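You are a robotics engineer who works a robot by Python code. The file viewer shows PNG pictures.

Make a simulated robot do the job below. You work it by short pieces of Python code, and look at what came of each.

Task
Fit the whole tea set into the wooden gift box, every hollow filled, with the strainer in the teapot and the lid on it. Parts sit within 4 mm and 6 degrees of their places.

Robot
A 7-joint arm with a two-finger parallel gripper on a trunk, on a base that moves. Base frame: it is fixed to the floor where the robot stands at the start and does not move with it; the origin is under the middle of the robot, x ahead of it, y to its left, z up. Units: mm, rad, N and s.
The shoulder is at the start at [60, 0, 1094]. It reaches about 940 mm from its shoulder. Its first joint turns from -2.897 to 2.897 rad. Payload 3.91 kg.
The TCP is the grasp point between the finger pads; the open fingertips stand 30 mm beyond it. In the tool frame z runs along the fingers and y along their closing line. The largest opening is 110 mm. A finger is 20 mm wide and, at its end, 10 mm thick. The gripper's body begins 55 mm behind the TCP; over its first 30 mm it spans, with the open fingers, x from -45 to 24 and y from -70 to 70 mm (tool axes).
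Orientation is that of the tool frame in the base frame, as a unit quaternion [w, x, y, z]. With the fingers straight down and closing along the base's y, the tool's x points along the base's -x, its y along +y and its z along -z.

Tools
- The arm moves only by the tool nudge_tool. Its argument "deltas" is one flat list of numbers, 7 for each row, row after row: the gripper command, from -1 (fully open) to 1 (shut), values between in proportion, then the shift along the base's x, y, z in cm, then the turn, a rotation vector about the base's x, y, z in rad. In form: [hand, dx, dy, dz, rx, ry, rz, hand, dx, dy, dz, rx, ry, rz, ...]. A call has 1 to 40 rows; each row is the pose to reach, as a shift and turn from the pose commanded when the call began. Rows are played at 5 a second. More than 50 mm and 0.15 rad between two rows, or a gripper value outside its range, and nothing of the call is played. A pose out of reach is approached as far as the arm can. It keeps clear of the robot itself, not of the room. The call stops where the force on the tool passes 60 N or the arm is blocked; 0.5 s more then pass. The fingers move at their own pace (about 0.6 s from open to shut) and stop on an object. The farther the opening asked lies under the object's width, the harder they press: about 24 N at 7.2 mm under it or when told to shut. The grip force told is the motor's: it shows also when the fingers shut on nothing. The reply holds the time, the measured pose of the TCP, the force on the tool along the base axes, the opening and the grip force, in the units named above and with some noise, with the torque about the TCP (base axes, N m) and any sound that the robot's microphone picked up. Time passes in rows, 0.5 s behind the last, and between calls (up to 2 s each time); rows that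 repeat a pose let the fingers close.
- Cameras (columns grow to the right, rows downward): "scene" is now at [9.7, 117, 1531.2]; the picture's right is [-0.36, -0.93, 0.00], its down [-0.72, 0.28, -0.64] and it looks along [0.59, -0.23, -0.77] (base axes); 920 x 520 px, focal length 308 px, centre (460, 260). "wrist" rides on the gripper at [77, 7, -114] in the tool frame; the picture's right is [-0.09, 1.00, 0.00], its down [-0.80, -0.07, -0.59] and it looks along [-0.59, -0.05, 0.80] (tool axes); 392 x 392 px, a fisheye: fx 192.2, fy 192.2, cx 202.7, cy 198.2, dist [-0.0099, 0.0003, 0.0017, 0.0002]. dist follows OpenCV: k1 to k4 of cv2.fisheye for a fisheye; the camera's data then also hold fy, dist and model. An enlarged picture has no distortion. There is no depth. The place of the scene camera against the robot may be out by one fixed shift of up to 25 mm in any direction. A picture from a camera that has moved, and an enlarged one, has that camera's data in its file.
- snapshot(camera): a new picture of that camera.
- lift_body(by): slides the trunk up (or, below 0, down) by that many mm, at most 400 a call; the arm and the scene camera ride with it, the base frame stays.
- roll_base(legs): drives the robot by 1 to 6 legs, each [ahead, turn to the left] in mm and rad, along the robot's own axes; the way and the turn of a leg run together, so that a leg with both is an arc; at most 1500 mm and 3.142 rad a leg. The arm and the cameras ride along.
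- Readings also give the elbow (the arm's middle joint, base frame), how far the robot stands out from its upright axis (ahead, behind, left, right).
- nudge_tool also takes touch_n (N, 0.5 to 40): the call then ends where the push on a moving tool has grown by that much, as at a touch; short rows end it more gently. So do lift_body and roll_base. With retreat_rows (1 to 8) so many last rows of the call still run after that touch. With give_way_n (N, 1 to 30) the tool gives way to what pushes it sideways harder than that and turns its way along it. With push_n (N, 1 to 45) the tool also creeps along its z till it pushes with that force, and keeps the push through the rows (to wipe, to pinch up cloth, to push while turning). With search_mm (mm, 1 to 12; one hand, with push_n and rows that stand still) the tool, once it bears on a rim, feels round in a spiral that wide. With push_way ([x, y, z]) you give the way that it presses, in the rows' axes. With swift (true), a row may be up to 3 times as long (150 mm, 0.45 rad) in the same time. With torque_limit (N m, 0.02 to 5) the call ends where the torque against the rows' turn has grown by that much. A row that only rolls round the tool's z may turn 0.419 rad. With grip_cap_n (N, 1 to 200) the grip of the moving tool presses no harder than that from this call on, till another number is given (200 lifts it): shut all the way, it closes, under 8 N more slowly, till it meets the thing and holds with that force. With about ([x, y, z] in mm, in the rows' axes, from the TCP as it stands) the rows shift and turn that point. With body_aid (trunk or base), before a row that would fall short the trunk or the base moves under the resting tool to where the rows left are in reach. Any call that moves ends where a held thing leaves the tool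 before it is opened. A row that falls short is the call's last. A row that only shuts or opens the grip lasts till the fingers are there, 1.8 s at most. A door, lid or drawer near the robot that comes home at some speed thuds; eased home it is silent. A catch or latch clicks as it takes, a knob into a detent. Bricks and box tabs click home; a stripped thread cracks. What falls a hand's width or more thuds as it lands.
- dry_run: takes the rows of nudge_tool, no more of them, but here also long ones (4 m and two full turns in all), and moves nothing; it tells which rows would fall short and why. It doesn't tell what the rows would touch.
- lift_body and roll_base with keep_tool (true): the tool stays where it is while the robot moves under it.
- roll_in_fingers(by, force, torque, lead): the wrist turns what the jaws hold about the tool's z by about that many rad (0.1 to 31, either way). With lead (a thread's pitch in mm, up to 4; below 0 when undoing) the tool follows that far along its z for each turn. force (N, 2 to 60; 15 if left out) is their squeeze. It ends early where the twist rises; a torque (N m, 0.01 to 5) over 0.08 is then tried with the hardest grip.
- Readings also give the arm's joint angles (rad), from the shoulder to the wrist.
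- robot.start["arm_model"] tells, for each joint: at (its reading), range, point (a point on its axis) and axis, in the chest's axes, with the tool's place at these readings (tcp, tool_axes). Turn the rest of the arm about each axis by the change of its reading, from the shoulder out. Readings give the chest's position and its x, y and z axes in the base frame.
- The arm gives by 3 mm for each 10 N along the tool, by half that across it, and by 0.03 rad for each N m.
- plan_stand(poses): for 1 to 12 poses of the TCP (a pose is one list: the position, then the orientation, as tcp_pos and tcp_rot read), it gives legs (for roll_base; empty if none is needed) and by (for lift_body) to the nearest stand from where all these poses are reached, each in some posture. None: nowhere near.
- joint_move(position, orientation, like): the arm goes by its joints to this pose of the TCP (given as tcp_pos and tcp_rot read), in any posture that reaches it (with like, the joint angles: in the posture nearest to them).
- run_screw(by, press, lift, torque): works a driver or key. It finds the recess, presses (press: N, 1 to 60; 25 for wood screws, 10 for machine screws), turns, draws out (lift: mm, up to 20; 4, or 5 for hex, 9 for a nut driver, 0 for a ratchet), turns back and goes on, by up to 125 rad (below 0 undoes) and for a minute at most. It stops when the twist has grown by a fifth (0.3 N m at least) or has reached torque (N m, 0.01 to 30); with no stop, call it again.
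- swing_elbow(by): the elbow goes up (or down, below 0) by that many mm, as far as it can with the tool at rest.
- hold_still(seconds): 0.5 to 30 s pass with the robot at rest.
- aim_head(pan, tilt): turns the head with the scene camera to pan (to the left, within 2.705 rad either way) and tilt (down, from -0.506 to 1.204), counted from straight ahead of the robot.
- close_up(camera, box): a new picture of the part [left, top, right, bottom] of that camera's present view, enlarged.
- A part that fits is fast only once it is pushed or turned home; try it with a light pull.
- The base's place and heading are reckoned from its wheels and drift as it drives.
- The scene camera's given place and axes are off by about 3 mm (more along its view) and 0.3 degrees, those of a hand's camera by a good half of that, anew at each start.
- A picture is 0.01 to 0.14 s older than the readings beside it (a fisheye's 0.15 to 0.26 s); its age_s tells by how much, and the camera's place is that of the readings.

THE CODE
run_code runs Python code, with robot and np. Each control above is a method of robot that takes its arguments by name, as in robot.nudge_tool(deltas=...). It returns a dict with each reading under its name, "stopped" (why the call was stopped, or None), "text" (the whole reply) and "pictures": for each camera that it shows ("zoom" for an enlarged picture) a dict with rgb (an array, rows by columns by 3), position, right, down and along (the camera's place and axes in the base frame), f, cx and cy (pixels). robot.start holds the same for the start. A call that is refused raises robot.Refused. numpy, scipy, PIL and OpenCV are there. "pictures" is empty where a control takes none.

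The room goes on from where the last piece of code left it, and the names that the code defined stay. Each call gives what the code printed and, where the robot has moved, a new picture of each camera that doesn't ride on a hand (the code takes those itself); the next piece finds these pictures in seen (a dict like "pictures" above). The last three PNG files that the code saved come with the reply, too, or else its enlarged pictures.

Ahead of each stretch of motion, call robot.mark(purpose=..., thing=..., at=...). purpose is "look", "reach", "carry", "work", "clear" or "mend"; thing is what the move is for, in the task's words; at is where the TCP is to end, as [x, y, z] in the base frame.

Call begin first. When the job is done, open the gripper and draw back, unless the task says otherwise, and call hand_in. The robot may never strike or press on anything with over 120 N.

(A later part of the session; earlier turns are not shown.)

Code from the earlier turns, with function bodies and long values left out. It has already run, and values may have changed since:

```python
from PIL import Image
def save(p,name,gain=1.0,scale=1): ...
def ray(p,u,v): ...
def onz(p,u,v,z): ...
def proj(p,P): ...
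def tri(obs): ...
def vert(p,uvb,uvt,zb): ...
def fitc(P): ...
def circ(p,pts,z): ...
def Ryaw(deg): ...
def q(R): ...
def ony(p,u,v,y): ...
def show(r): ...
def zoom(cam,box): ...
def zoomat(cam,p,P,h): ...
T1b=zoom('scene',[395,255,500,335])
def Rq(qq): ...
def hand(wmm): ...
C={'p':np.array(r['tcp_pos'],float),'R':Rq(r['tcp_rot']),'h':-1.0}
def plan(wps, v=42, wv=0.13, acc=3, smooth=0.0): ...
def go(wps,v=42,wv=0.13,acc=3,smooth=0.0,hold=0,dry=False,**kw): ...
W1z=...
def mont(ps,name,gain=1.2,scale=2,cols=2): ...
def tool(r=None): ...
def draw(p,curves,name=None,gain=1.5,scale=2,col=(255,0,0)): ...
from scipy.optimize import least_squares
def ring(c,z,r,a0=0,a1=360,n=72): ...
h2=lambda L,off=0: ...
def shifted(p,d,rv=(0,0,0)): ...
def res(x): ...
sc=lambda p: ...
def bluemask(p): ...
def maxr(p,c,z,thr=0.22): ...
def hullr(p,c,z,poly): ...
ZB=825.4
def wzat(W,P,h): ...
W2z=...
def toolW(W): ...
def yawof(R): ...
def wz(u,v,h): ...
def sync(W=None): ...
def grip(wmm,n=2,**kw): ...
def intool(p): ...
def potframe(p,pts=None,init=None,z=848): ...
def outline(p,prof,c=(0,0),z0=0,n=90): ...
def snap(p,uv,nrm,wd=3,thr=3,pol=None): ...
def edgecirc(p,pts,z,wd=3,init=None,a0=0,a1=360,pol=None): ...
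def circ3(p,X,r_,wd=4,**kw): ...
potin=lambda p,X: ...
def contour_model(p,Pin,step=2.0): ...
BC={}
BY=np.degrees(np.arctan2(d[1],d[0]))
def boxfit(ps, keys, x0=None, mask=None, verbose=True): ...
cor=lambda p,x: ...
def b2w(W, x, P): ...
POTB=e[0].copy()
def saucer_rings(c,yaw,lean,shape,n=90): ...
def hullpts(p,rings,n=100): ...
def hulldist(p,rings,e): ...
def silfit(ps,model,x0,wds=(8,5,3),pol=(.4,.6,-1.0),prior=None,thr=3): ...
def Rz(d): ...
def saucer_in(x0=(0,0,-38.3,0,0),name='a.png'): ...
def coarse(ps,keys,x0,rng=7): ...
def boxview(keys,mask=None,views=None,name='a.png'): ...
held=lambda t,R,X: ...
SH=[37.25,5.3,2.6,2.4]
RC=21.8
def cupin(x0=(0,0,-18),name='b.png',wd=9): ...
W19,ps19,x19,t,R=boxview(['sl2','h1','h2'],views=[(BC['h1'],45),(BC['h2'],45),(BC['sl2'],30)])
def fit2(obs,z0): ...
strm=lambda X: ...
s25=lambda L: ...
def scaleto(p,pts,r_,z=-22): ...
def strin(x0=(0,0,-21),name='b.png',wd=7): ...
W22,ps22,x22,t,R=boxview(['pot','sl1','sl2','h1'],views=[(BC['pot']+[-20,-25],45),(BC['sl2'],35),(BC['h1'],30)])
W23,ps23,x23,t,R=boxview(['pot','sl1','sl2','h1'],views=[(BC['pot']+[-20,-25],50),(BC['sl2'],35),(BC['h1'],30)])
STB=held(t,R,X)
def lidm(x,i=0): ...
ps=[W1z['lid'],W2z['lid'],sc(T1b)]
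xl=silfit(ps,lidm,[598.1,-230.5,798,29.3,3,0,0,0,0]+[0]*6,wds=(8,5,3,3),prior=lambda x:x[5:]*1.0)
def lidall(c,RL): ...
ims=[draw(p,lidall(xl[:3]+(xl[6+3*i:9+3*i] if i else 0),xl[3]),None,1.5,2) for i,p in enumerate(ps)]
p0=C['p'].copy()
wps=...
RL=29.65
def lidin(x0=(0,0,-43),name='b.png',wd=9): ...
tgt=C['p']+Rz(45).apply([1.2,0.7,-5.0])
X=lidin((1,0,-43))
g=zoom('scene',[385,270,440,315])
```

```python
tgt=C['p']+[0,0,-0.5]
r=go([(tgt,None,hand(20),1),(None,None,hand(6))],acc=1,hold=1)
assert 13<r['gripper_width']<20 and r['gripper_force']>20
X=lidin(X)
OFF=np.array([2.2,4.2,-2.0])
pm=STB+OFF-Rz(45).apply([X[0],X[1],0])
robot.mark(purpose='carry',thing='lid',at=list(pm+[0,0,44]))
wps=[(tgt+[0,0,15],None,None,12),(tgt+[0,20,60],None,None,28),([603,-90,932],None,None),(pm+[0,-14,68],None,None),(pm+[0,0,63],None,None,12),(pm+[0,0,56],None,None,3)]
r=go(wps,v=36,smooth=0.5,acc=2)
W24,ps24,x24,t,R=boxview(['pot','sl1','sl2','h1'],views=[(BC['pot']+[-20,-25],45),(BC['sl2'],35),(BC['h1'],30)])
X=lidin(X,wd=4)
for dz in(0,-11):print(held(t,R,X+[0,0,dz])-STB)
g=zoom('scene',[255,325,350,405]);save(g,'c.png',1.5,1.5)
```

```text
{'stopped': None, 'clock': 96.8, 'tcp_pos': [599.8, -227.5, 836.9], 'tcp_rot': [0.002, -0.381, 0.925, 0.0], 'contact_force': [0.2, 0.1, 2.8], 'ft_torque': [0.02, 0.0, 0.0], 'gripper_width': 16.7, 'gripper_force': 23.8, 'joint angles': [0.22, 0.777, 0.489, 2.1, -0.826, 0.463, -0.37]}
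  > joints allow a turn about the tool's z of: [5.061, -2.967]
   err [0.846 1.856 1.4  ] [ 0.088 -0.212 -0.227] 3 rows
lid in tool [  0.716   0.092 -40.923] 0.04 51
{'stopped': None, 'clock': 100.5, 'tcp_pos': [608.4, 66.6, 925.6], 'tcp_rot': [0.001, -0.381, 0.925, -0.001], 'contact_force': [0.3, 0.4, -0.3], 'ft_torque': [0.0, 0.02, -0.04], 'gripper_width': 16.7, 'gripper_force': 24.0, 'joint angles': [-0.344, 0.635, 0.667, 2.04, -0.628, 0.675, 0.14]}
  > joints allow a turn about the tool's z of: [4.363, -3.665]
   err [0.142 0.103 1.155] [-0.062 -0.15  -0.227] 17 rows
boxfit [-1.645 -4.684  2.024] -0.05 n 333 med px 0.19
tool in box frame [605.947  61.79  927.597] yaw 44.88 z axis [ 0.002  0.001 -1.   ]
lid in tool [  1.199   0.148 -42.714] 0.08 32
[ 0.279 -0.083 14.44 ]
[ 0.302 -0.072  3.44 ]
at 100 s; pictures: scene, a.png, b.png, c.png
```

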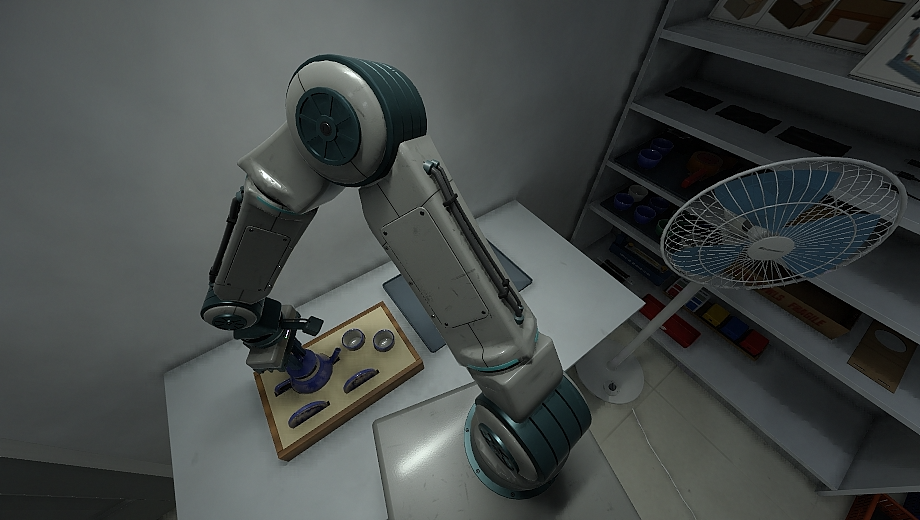

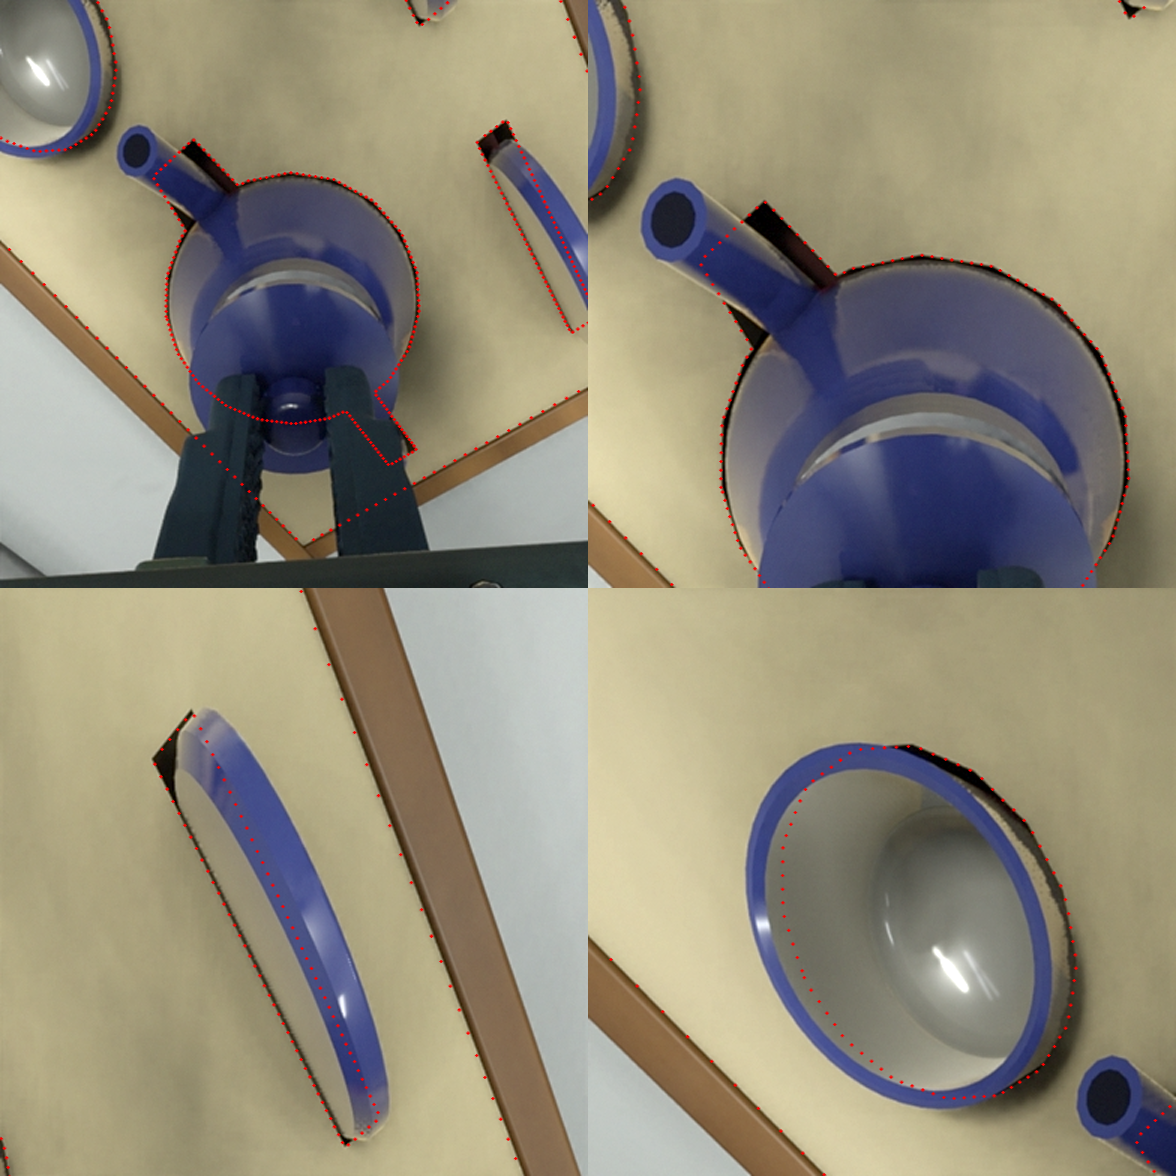

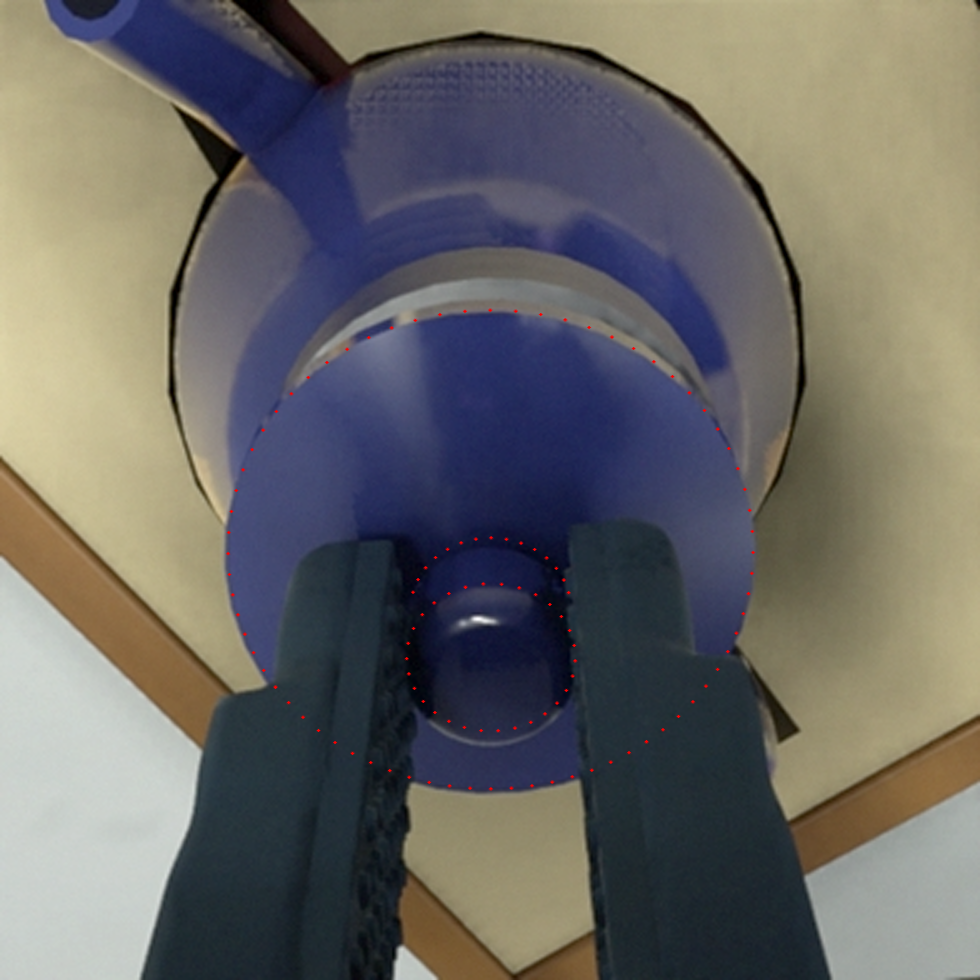

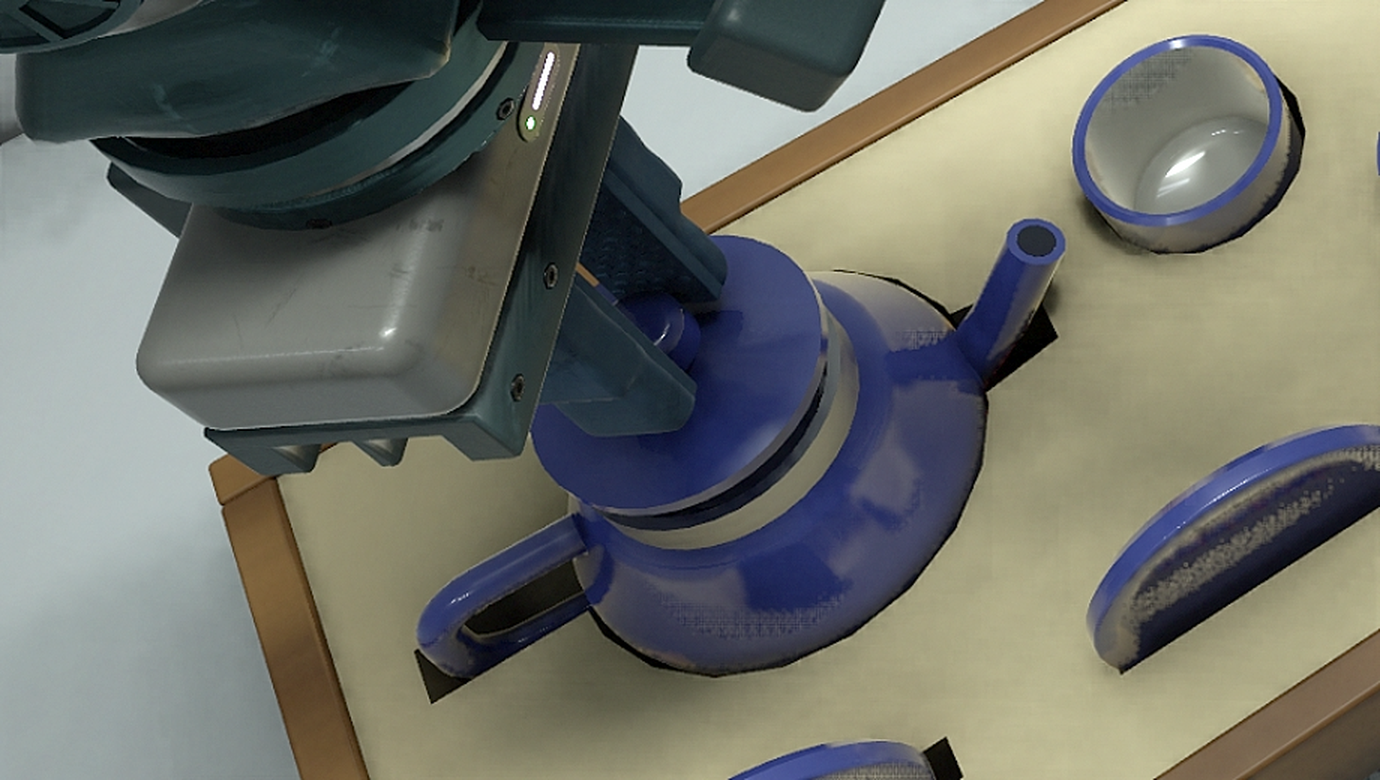

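```python
XL=np.array([0.72,0.09,-40.9])
p0=C['p']+[0.1,0.0,0]
r=go([(p0+[0,0,-8],None,None,3),(p0+[0,0,-16],None,None,2)],acc=1,touch_n=5)
W25,ps25,x25,t,R=boxview(['pot','sl1','sl2','h1'],views=[(BC['pot']+[-20,-25],45),(BC['sl2'],35),(BC['h1'],30)])
X=lidin(XL,wd=3)
print(held(t,R,XL)-STB,p0)
g=zoom('scene',[275,345,335,395]);save(g,'c.png',1.5,1.5)
```

```text
{'stopped': "stopped in row 8: the force on the tool changed by as much as was asked; the commanded pose now lies on the row's line, as far along as the tool got", 'clock': 102.6, 'tcp_pos': [606.5, 67.6, 912.6], 'tcp_rot': [0.001, -0.381, 0.925, 0.0], 'contact_force': [-0.8, -0.6, 0.0], 'ft_torque': [0.0, -0.01, 0.04], 'gripper_width': 16.7, 'gripper_force': 23.8, 'joint angles': [-0.363, 0.654, 0.644, 2.042, -0.648, 0.653, 0.157]}
  > joints allow a turn about the tool's z of: [4.363, -3.665]
  > stopped in row 8: the force on the tool changed by as much as was asked; the commanded pose now lies on the row's line, as far along as the tool got
   err [-1.858  1.103  4.155] [ 0.044 -0.106 -0.227] 8 rows
boxfit [-0.711 -4.375  0.71 ] -0.02 n 326 med px 0.19
tool in box frame [606.193  62.712 915.295] yaw 44.86 z axis [ 0.002  0.001 -1.   ]
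lid in tool [  0.406   0.037 -39.805] 0.07 35
[0.221 0.472 3.952] [608.358  66.497 924.445]
at 103 s; pictures: scene, a.png, b.png, c.png
```

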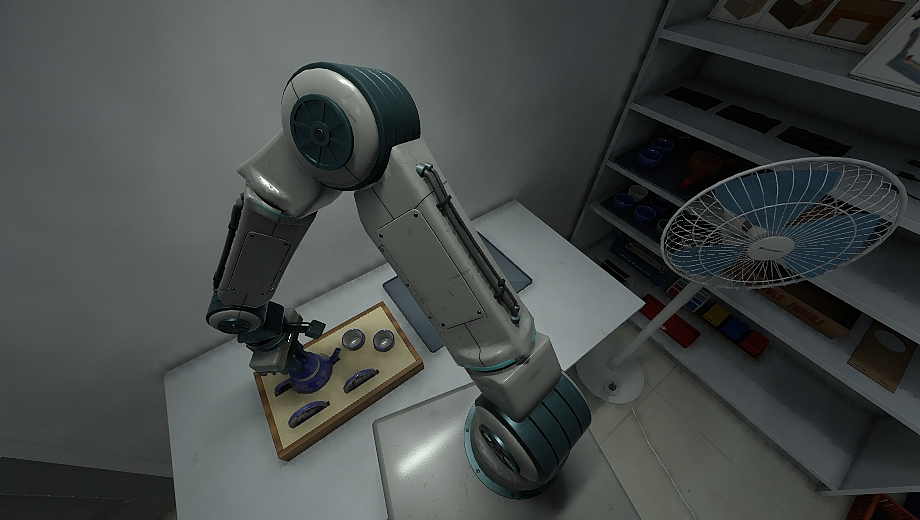

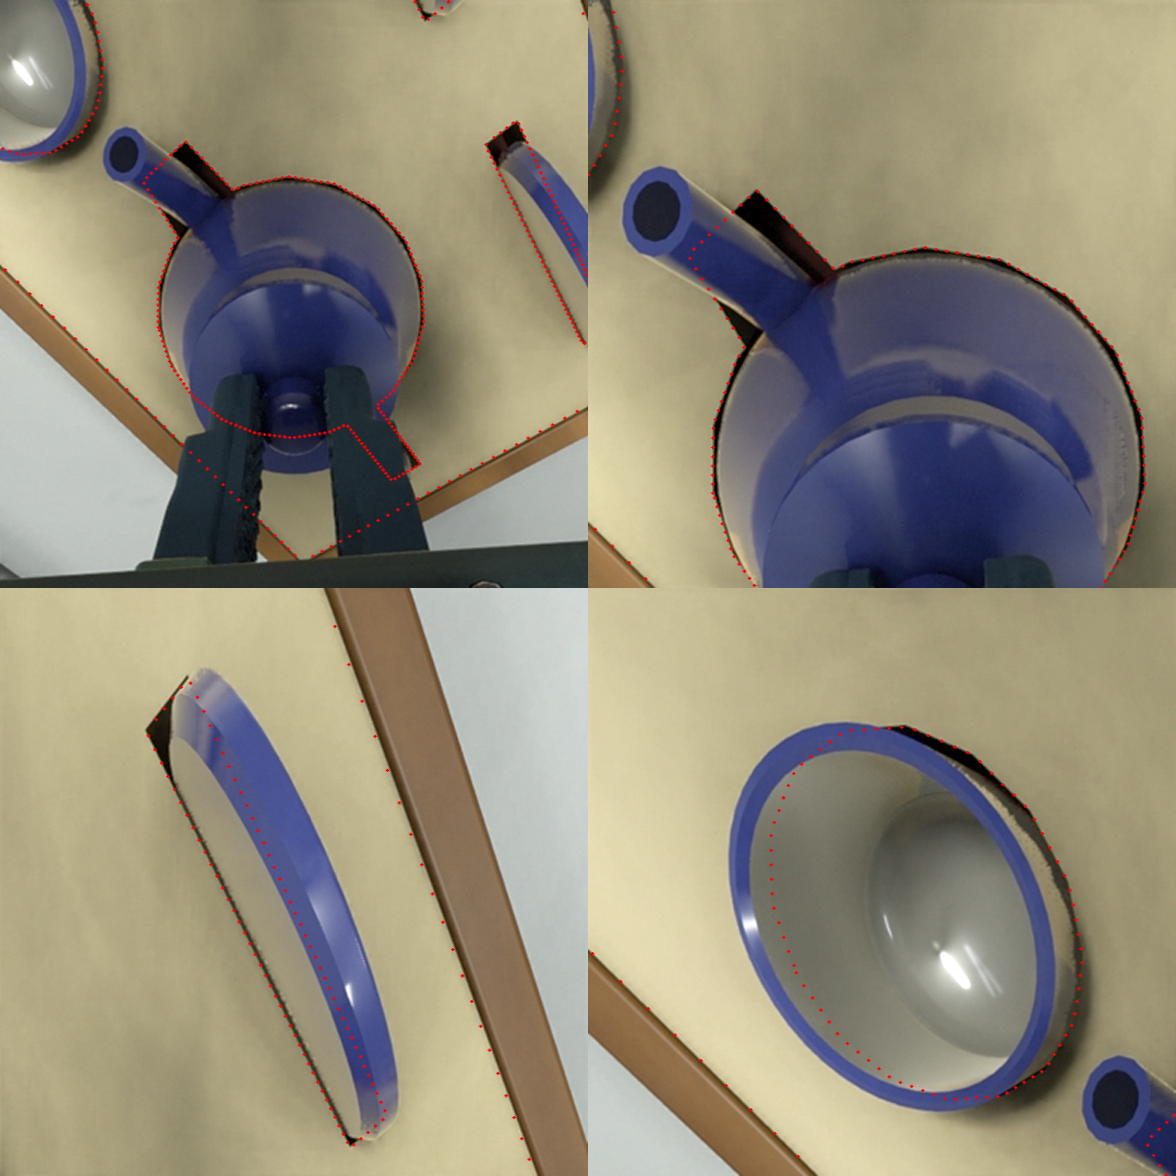

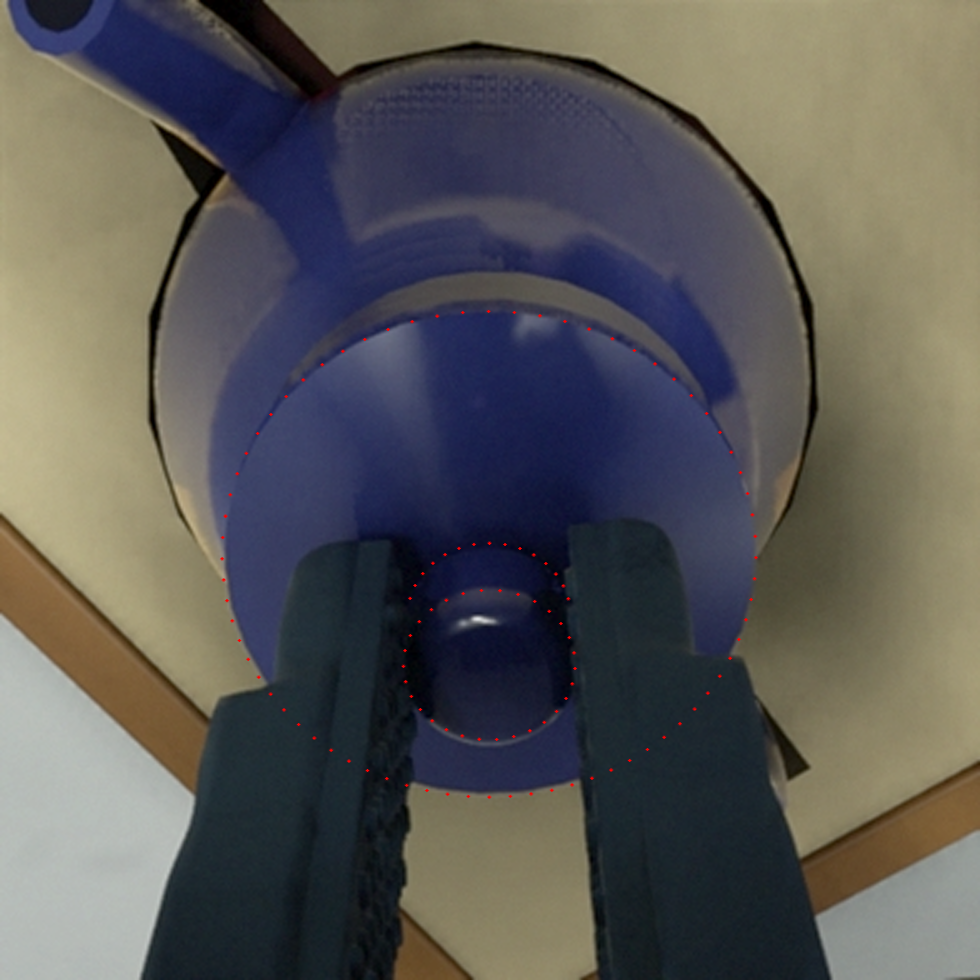

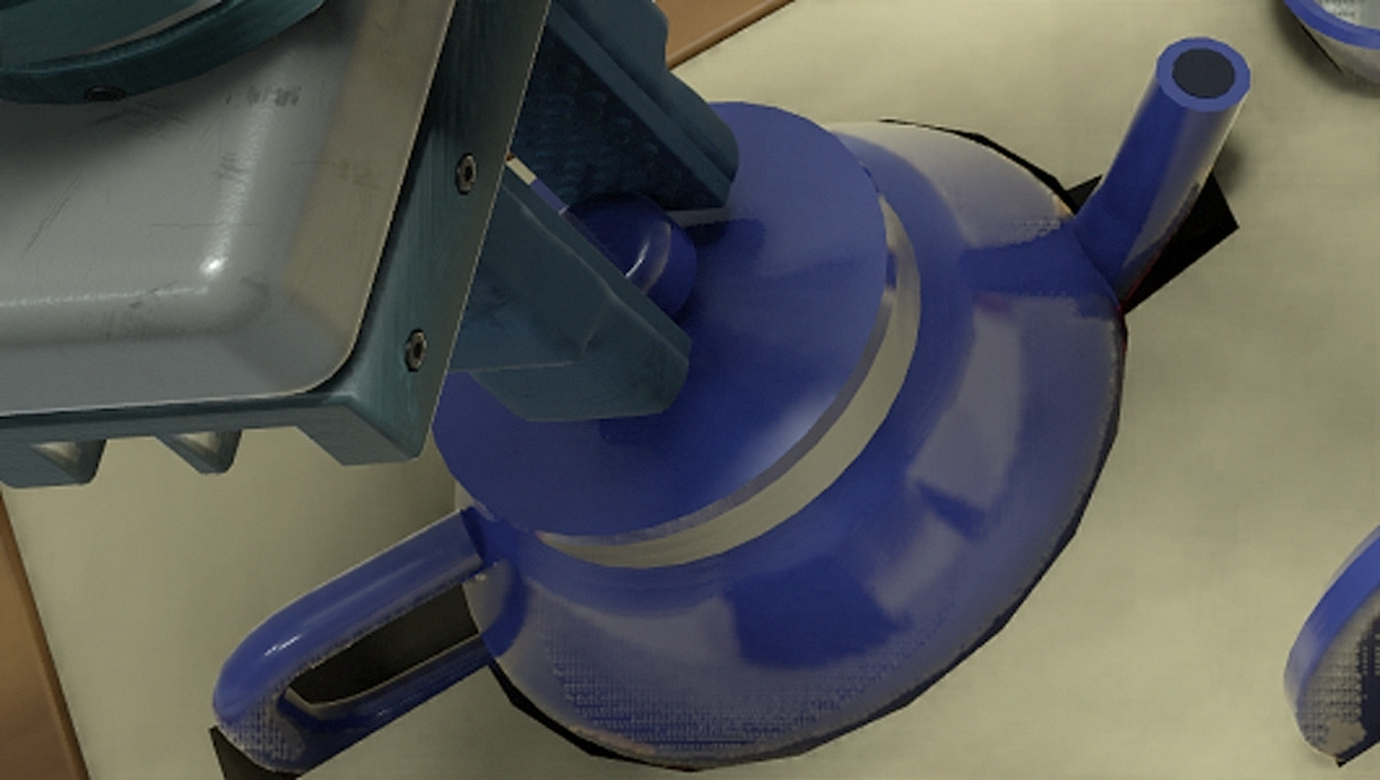

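```python
C['p']=np.array([608.0,66.8,912.6]);C['R']=Ryaw(45);p0=C['p'].copy()
robot.mark(purpose='clear',thing='lid',at=[570,-120,1030])
r=grip(40,1)
r=go([(p0+[0,0,35],None,hand(50),20),([570,-120,1030],None,-1.0)],v=36,smooth=0.6,acc=2.5)
F=zoom('scene',[245,295,430,465]);save(F,'a.png',1.3,1.5)
Fa_=zoom('scene',[265,335,360,410]);Fb_=zoom('scene',[330,320,410,400]);Fc_=zoom('scene',[280,360,390,435])
fs=[sc(p) for p in (Fa_,Fb_,Fc_)]
x=boxfit(fs,['pot','h1','h2','sl1','sl2','edge']);fs=[cor(p,x) for p in fs]
cur=[]
for k in('h1','h2'):
    e=edgecirc(fs[1],None,ZB+15.2,wd=4,init=(BC[k],RC),pol=(-.7,-.7,.5));print(k,e[1]-BC[k],e[2:]);cur.append(ring(e[1],ZB+15.2,e[2]))
e=edgecirc(fs[0],None,STB[2]+4,wd=3,init=(STB[:2],RL));print('lid',e[1]-BC['pot'],e[2:])
for k in('sl1','sl2'):
    model=lambda x,i:saucer_rings([x[0],x[1],ZB+8.1],x[2],x[3],SH)
    xs=silfit([fs[2]],model,[*BC[k],BY,0],wds=(5,3,2),pol=(.7,.7,0));print(k,xs[:2]-BC[k],xs[2]-BY,xs[3]);cur+=model(xs,0)
draw(fs[0],[ring(e[1],STB[2]+4,e[2]),ring(e[1],STB[2]+4+21,8.7,n=24)],'b.png',1.3,1.5);draw(fs[2],cur,'c.png',1.3,1.5);
```

```text
{'stopped': None, 'clock': 103.1, 'tcp_pos': [606.5, 67.8, 912.4], 'tcp_rot': [0.001, -0.381, 0.925, 0.0], 'contact_force': [0.0, 0.2, -0.2], 'ft_torque': [-0.03, 0.01, 0.03], 'gripper_width': 39.6, 'gripper_force': 0.1, 'joint angles': [-0.363, 0.656, 0.642, 2.042, -0.648, 0.653, 0.157]}
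  > mean force: [0.34, -0.12, 0.1]
  > joints allow a turn about the tool's z of: [4.363, -3.665]
{'stopped': None, 'clock': 105.8, 'tcp_pos': [569.9, -121.8, 1030.6], 'tcp_rot': [-0.001, -0.383, 0.924, 0.002], 'contact_force': [-0.5, -0.4, 0.2], 'ft_torque': [0.01, 0.02, 0.02], 'gripper_width': 108.9, 'gripper_force': 0.0, 'joint angles': [0.335, 0.272, 0.866, 2.189, -0.288, 0.798, -0.569]}
  > joints allow a turn about the tool's z of: [3.84, -3.316]
   err [-0.1 -1.8  0.6] [0.168 0.194 0.028] 11 rows
boxfit [ 0.138  0.073 -0.248] 0.01 n 886 med px 0.1
h1 [0.451 0.953] (np.float64(21.72783966645893), np.float64(0.04471333496561114))
h2 [-0.425 -0.696] (np.float64(21.729999881691814), np.float64(0.049931027019707905))
lid [-1.21   0.818] (np.float64(29.58159024057671), np.float64(0.04759654189273842))
silfit n [32] med 0.17
sl1 [-0.968 -0.284] -2.300800379041064 1.7357581645175906
silfit n [34] med 0.25
sl2 [-1.283  0.874] -3.0107435984985926 2.1382596196992245
at 106 s; pictures: scene, a.png, b.png, c.png
```

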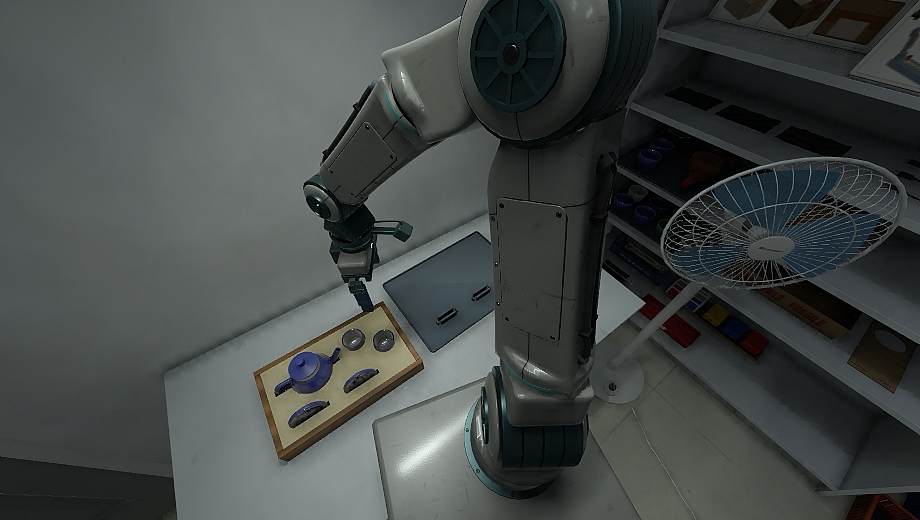

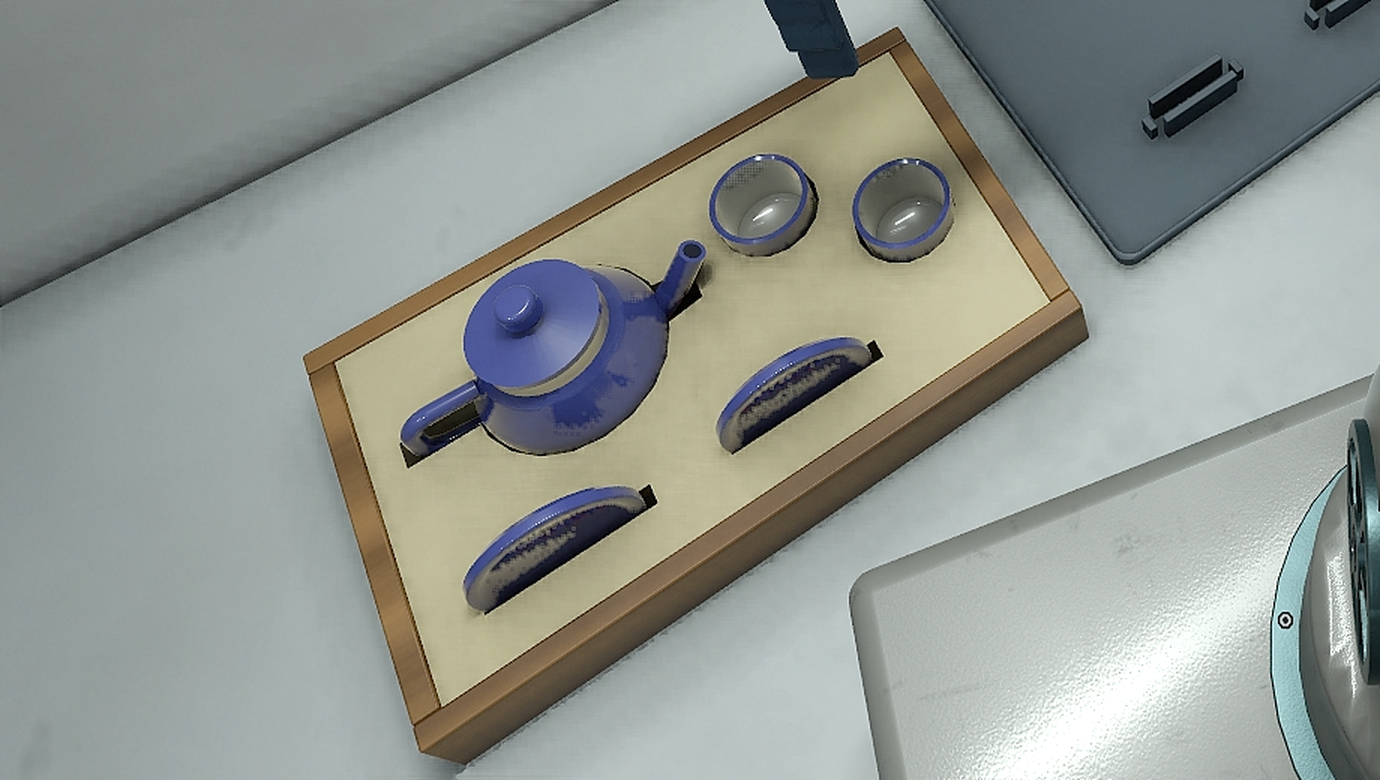

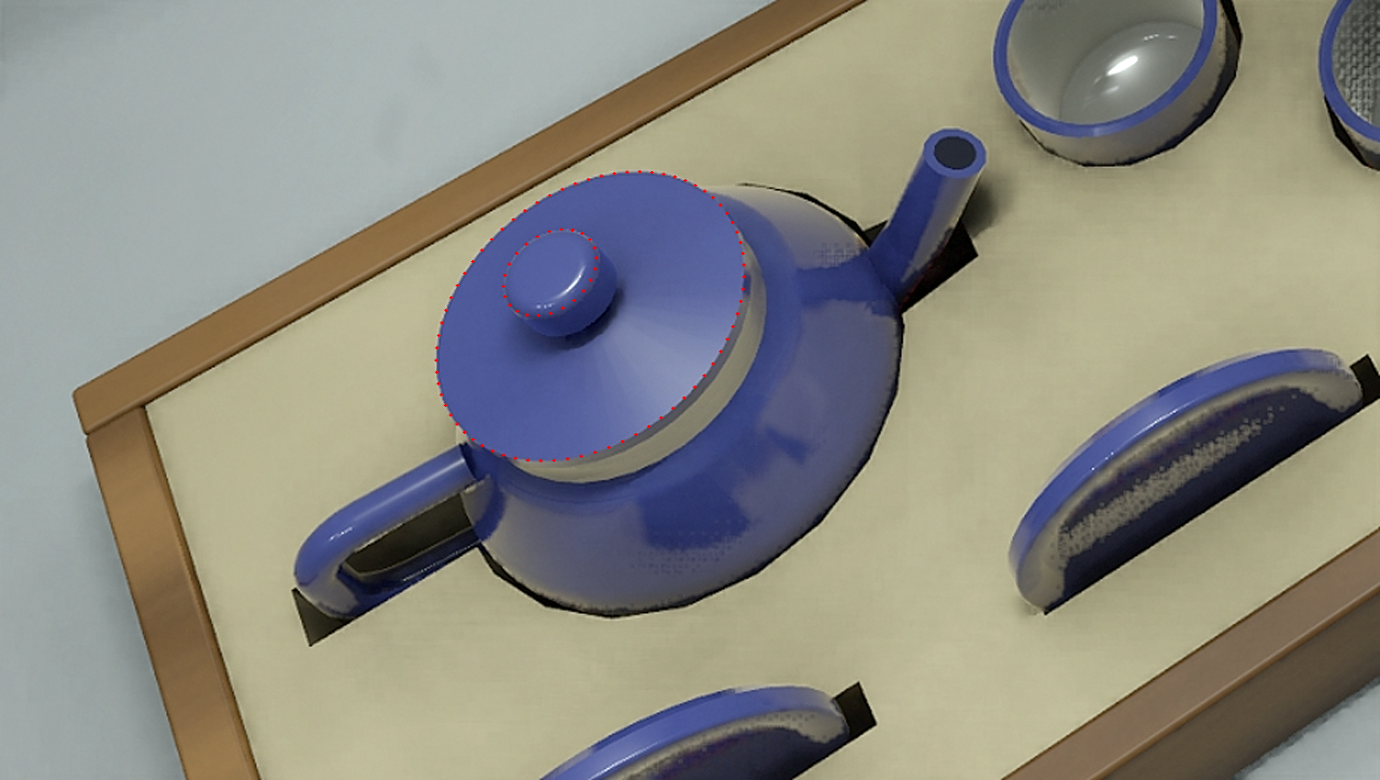

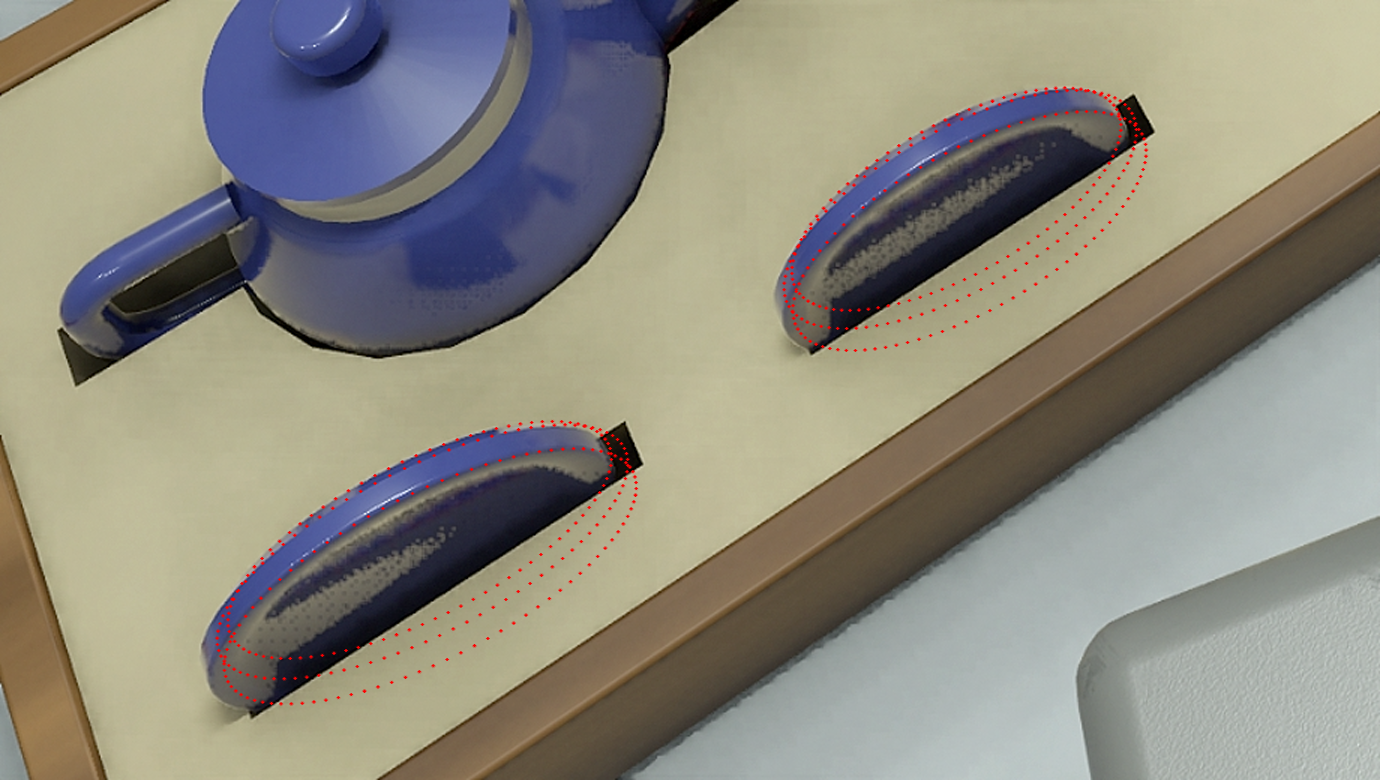

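```python
pf=fs[2]
def fit_s(k,ps):
    model=lambda x:saucer_rings(np.r_[BC[k],ZB+8.1]+Rz(BY).apply([x[0],x[1],x[4]]),BY+x[2],x[3],SH)
    x=np.array([2.4,0,0,0,0.])
    for wd in(5,3,2):
        es=[]
        for p in ps:
            rg=np.vstack(model(x));uv,nn=hullpts(p,[rg],160);pr=proj(p,rg)
            zs=rg[np.linalg.norm(uv[:,None]-pr[None],axis=2).argmin(1),2];kk=zs>ZB+5
            es.append(snap(p,uv[kk],nn[kk],wd,4))
        fun=lambda x:np.concatenate([hulldist(p,model(x),e) for p,e in zip(ps,es)]+[[x[4]*1.0,x[2]*.5]])
        s_=least_squares(fun,x,loss='cauchy',f_scale=wd/4);x=s_.x
    print(k,'along, across, yaw, lean, dz',x.round(2),[len(e) for e in es],np.median(abs(s_.fun)).round(2));return model(x)
m1=fit_s('sl1',[pf,cor(ps24[0],x24),cor(ps22[0],x22)]);m2=fit_s('sl2',[pf,cor(ps25[2],x25),cor(ps19[3],x19)])
draw(pf,[m[m[:,2]>ZB] for m in m1+m2],'c.png',1.3,1.5);
```

```text
sl1 along, across, yaw, lean, dz [ 2.89 -0.93  0.24 -0.5  -1.13] [65, 37, 34] 0.13
sl2 along, across, yaw, lean, dz [ 2.75 -0.58  0.03 -0.28 -1.24] [66, 91, 28] 0.24
at 106 s; pictures: c.png
```

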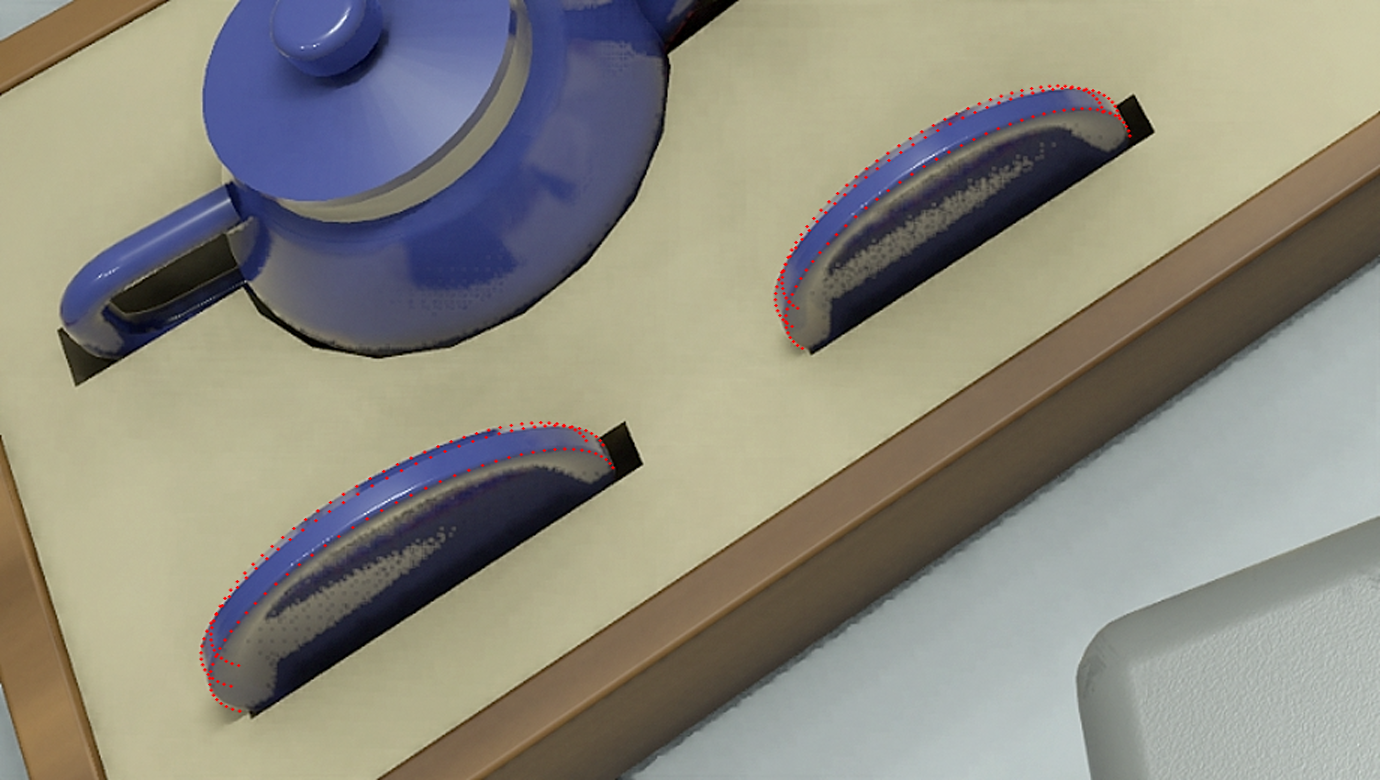

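Request:
hand_in()

```text
Handed in.
```

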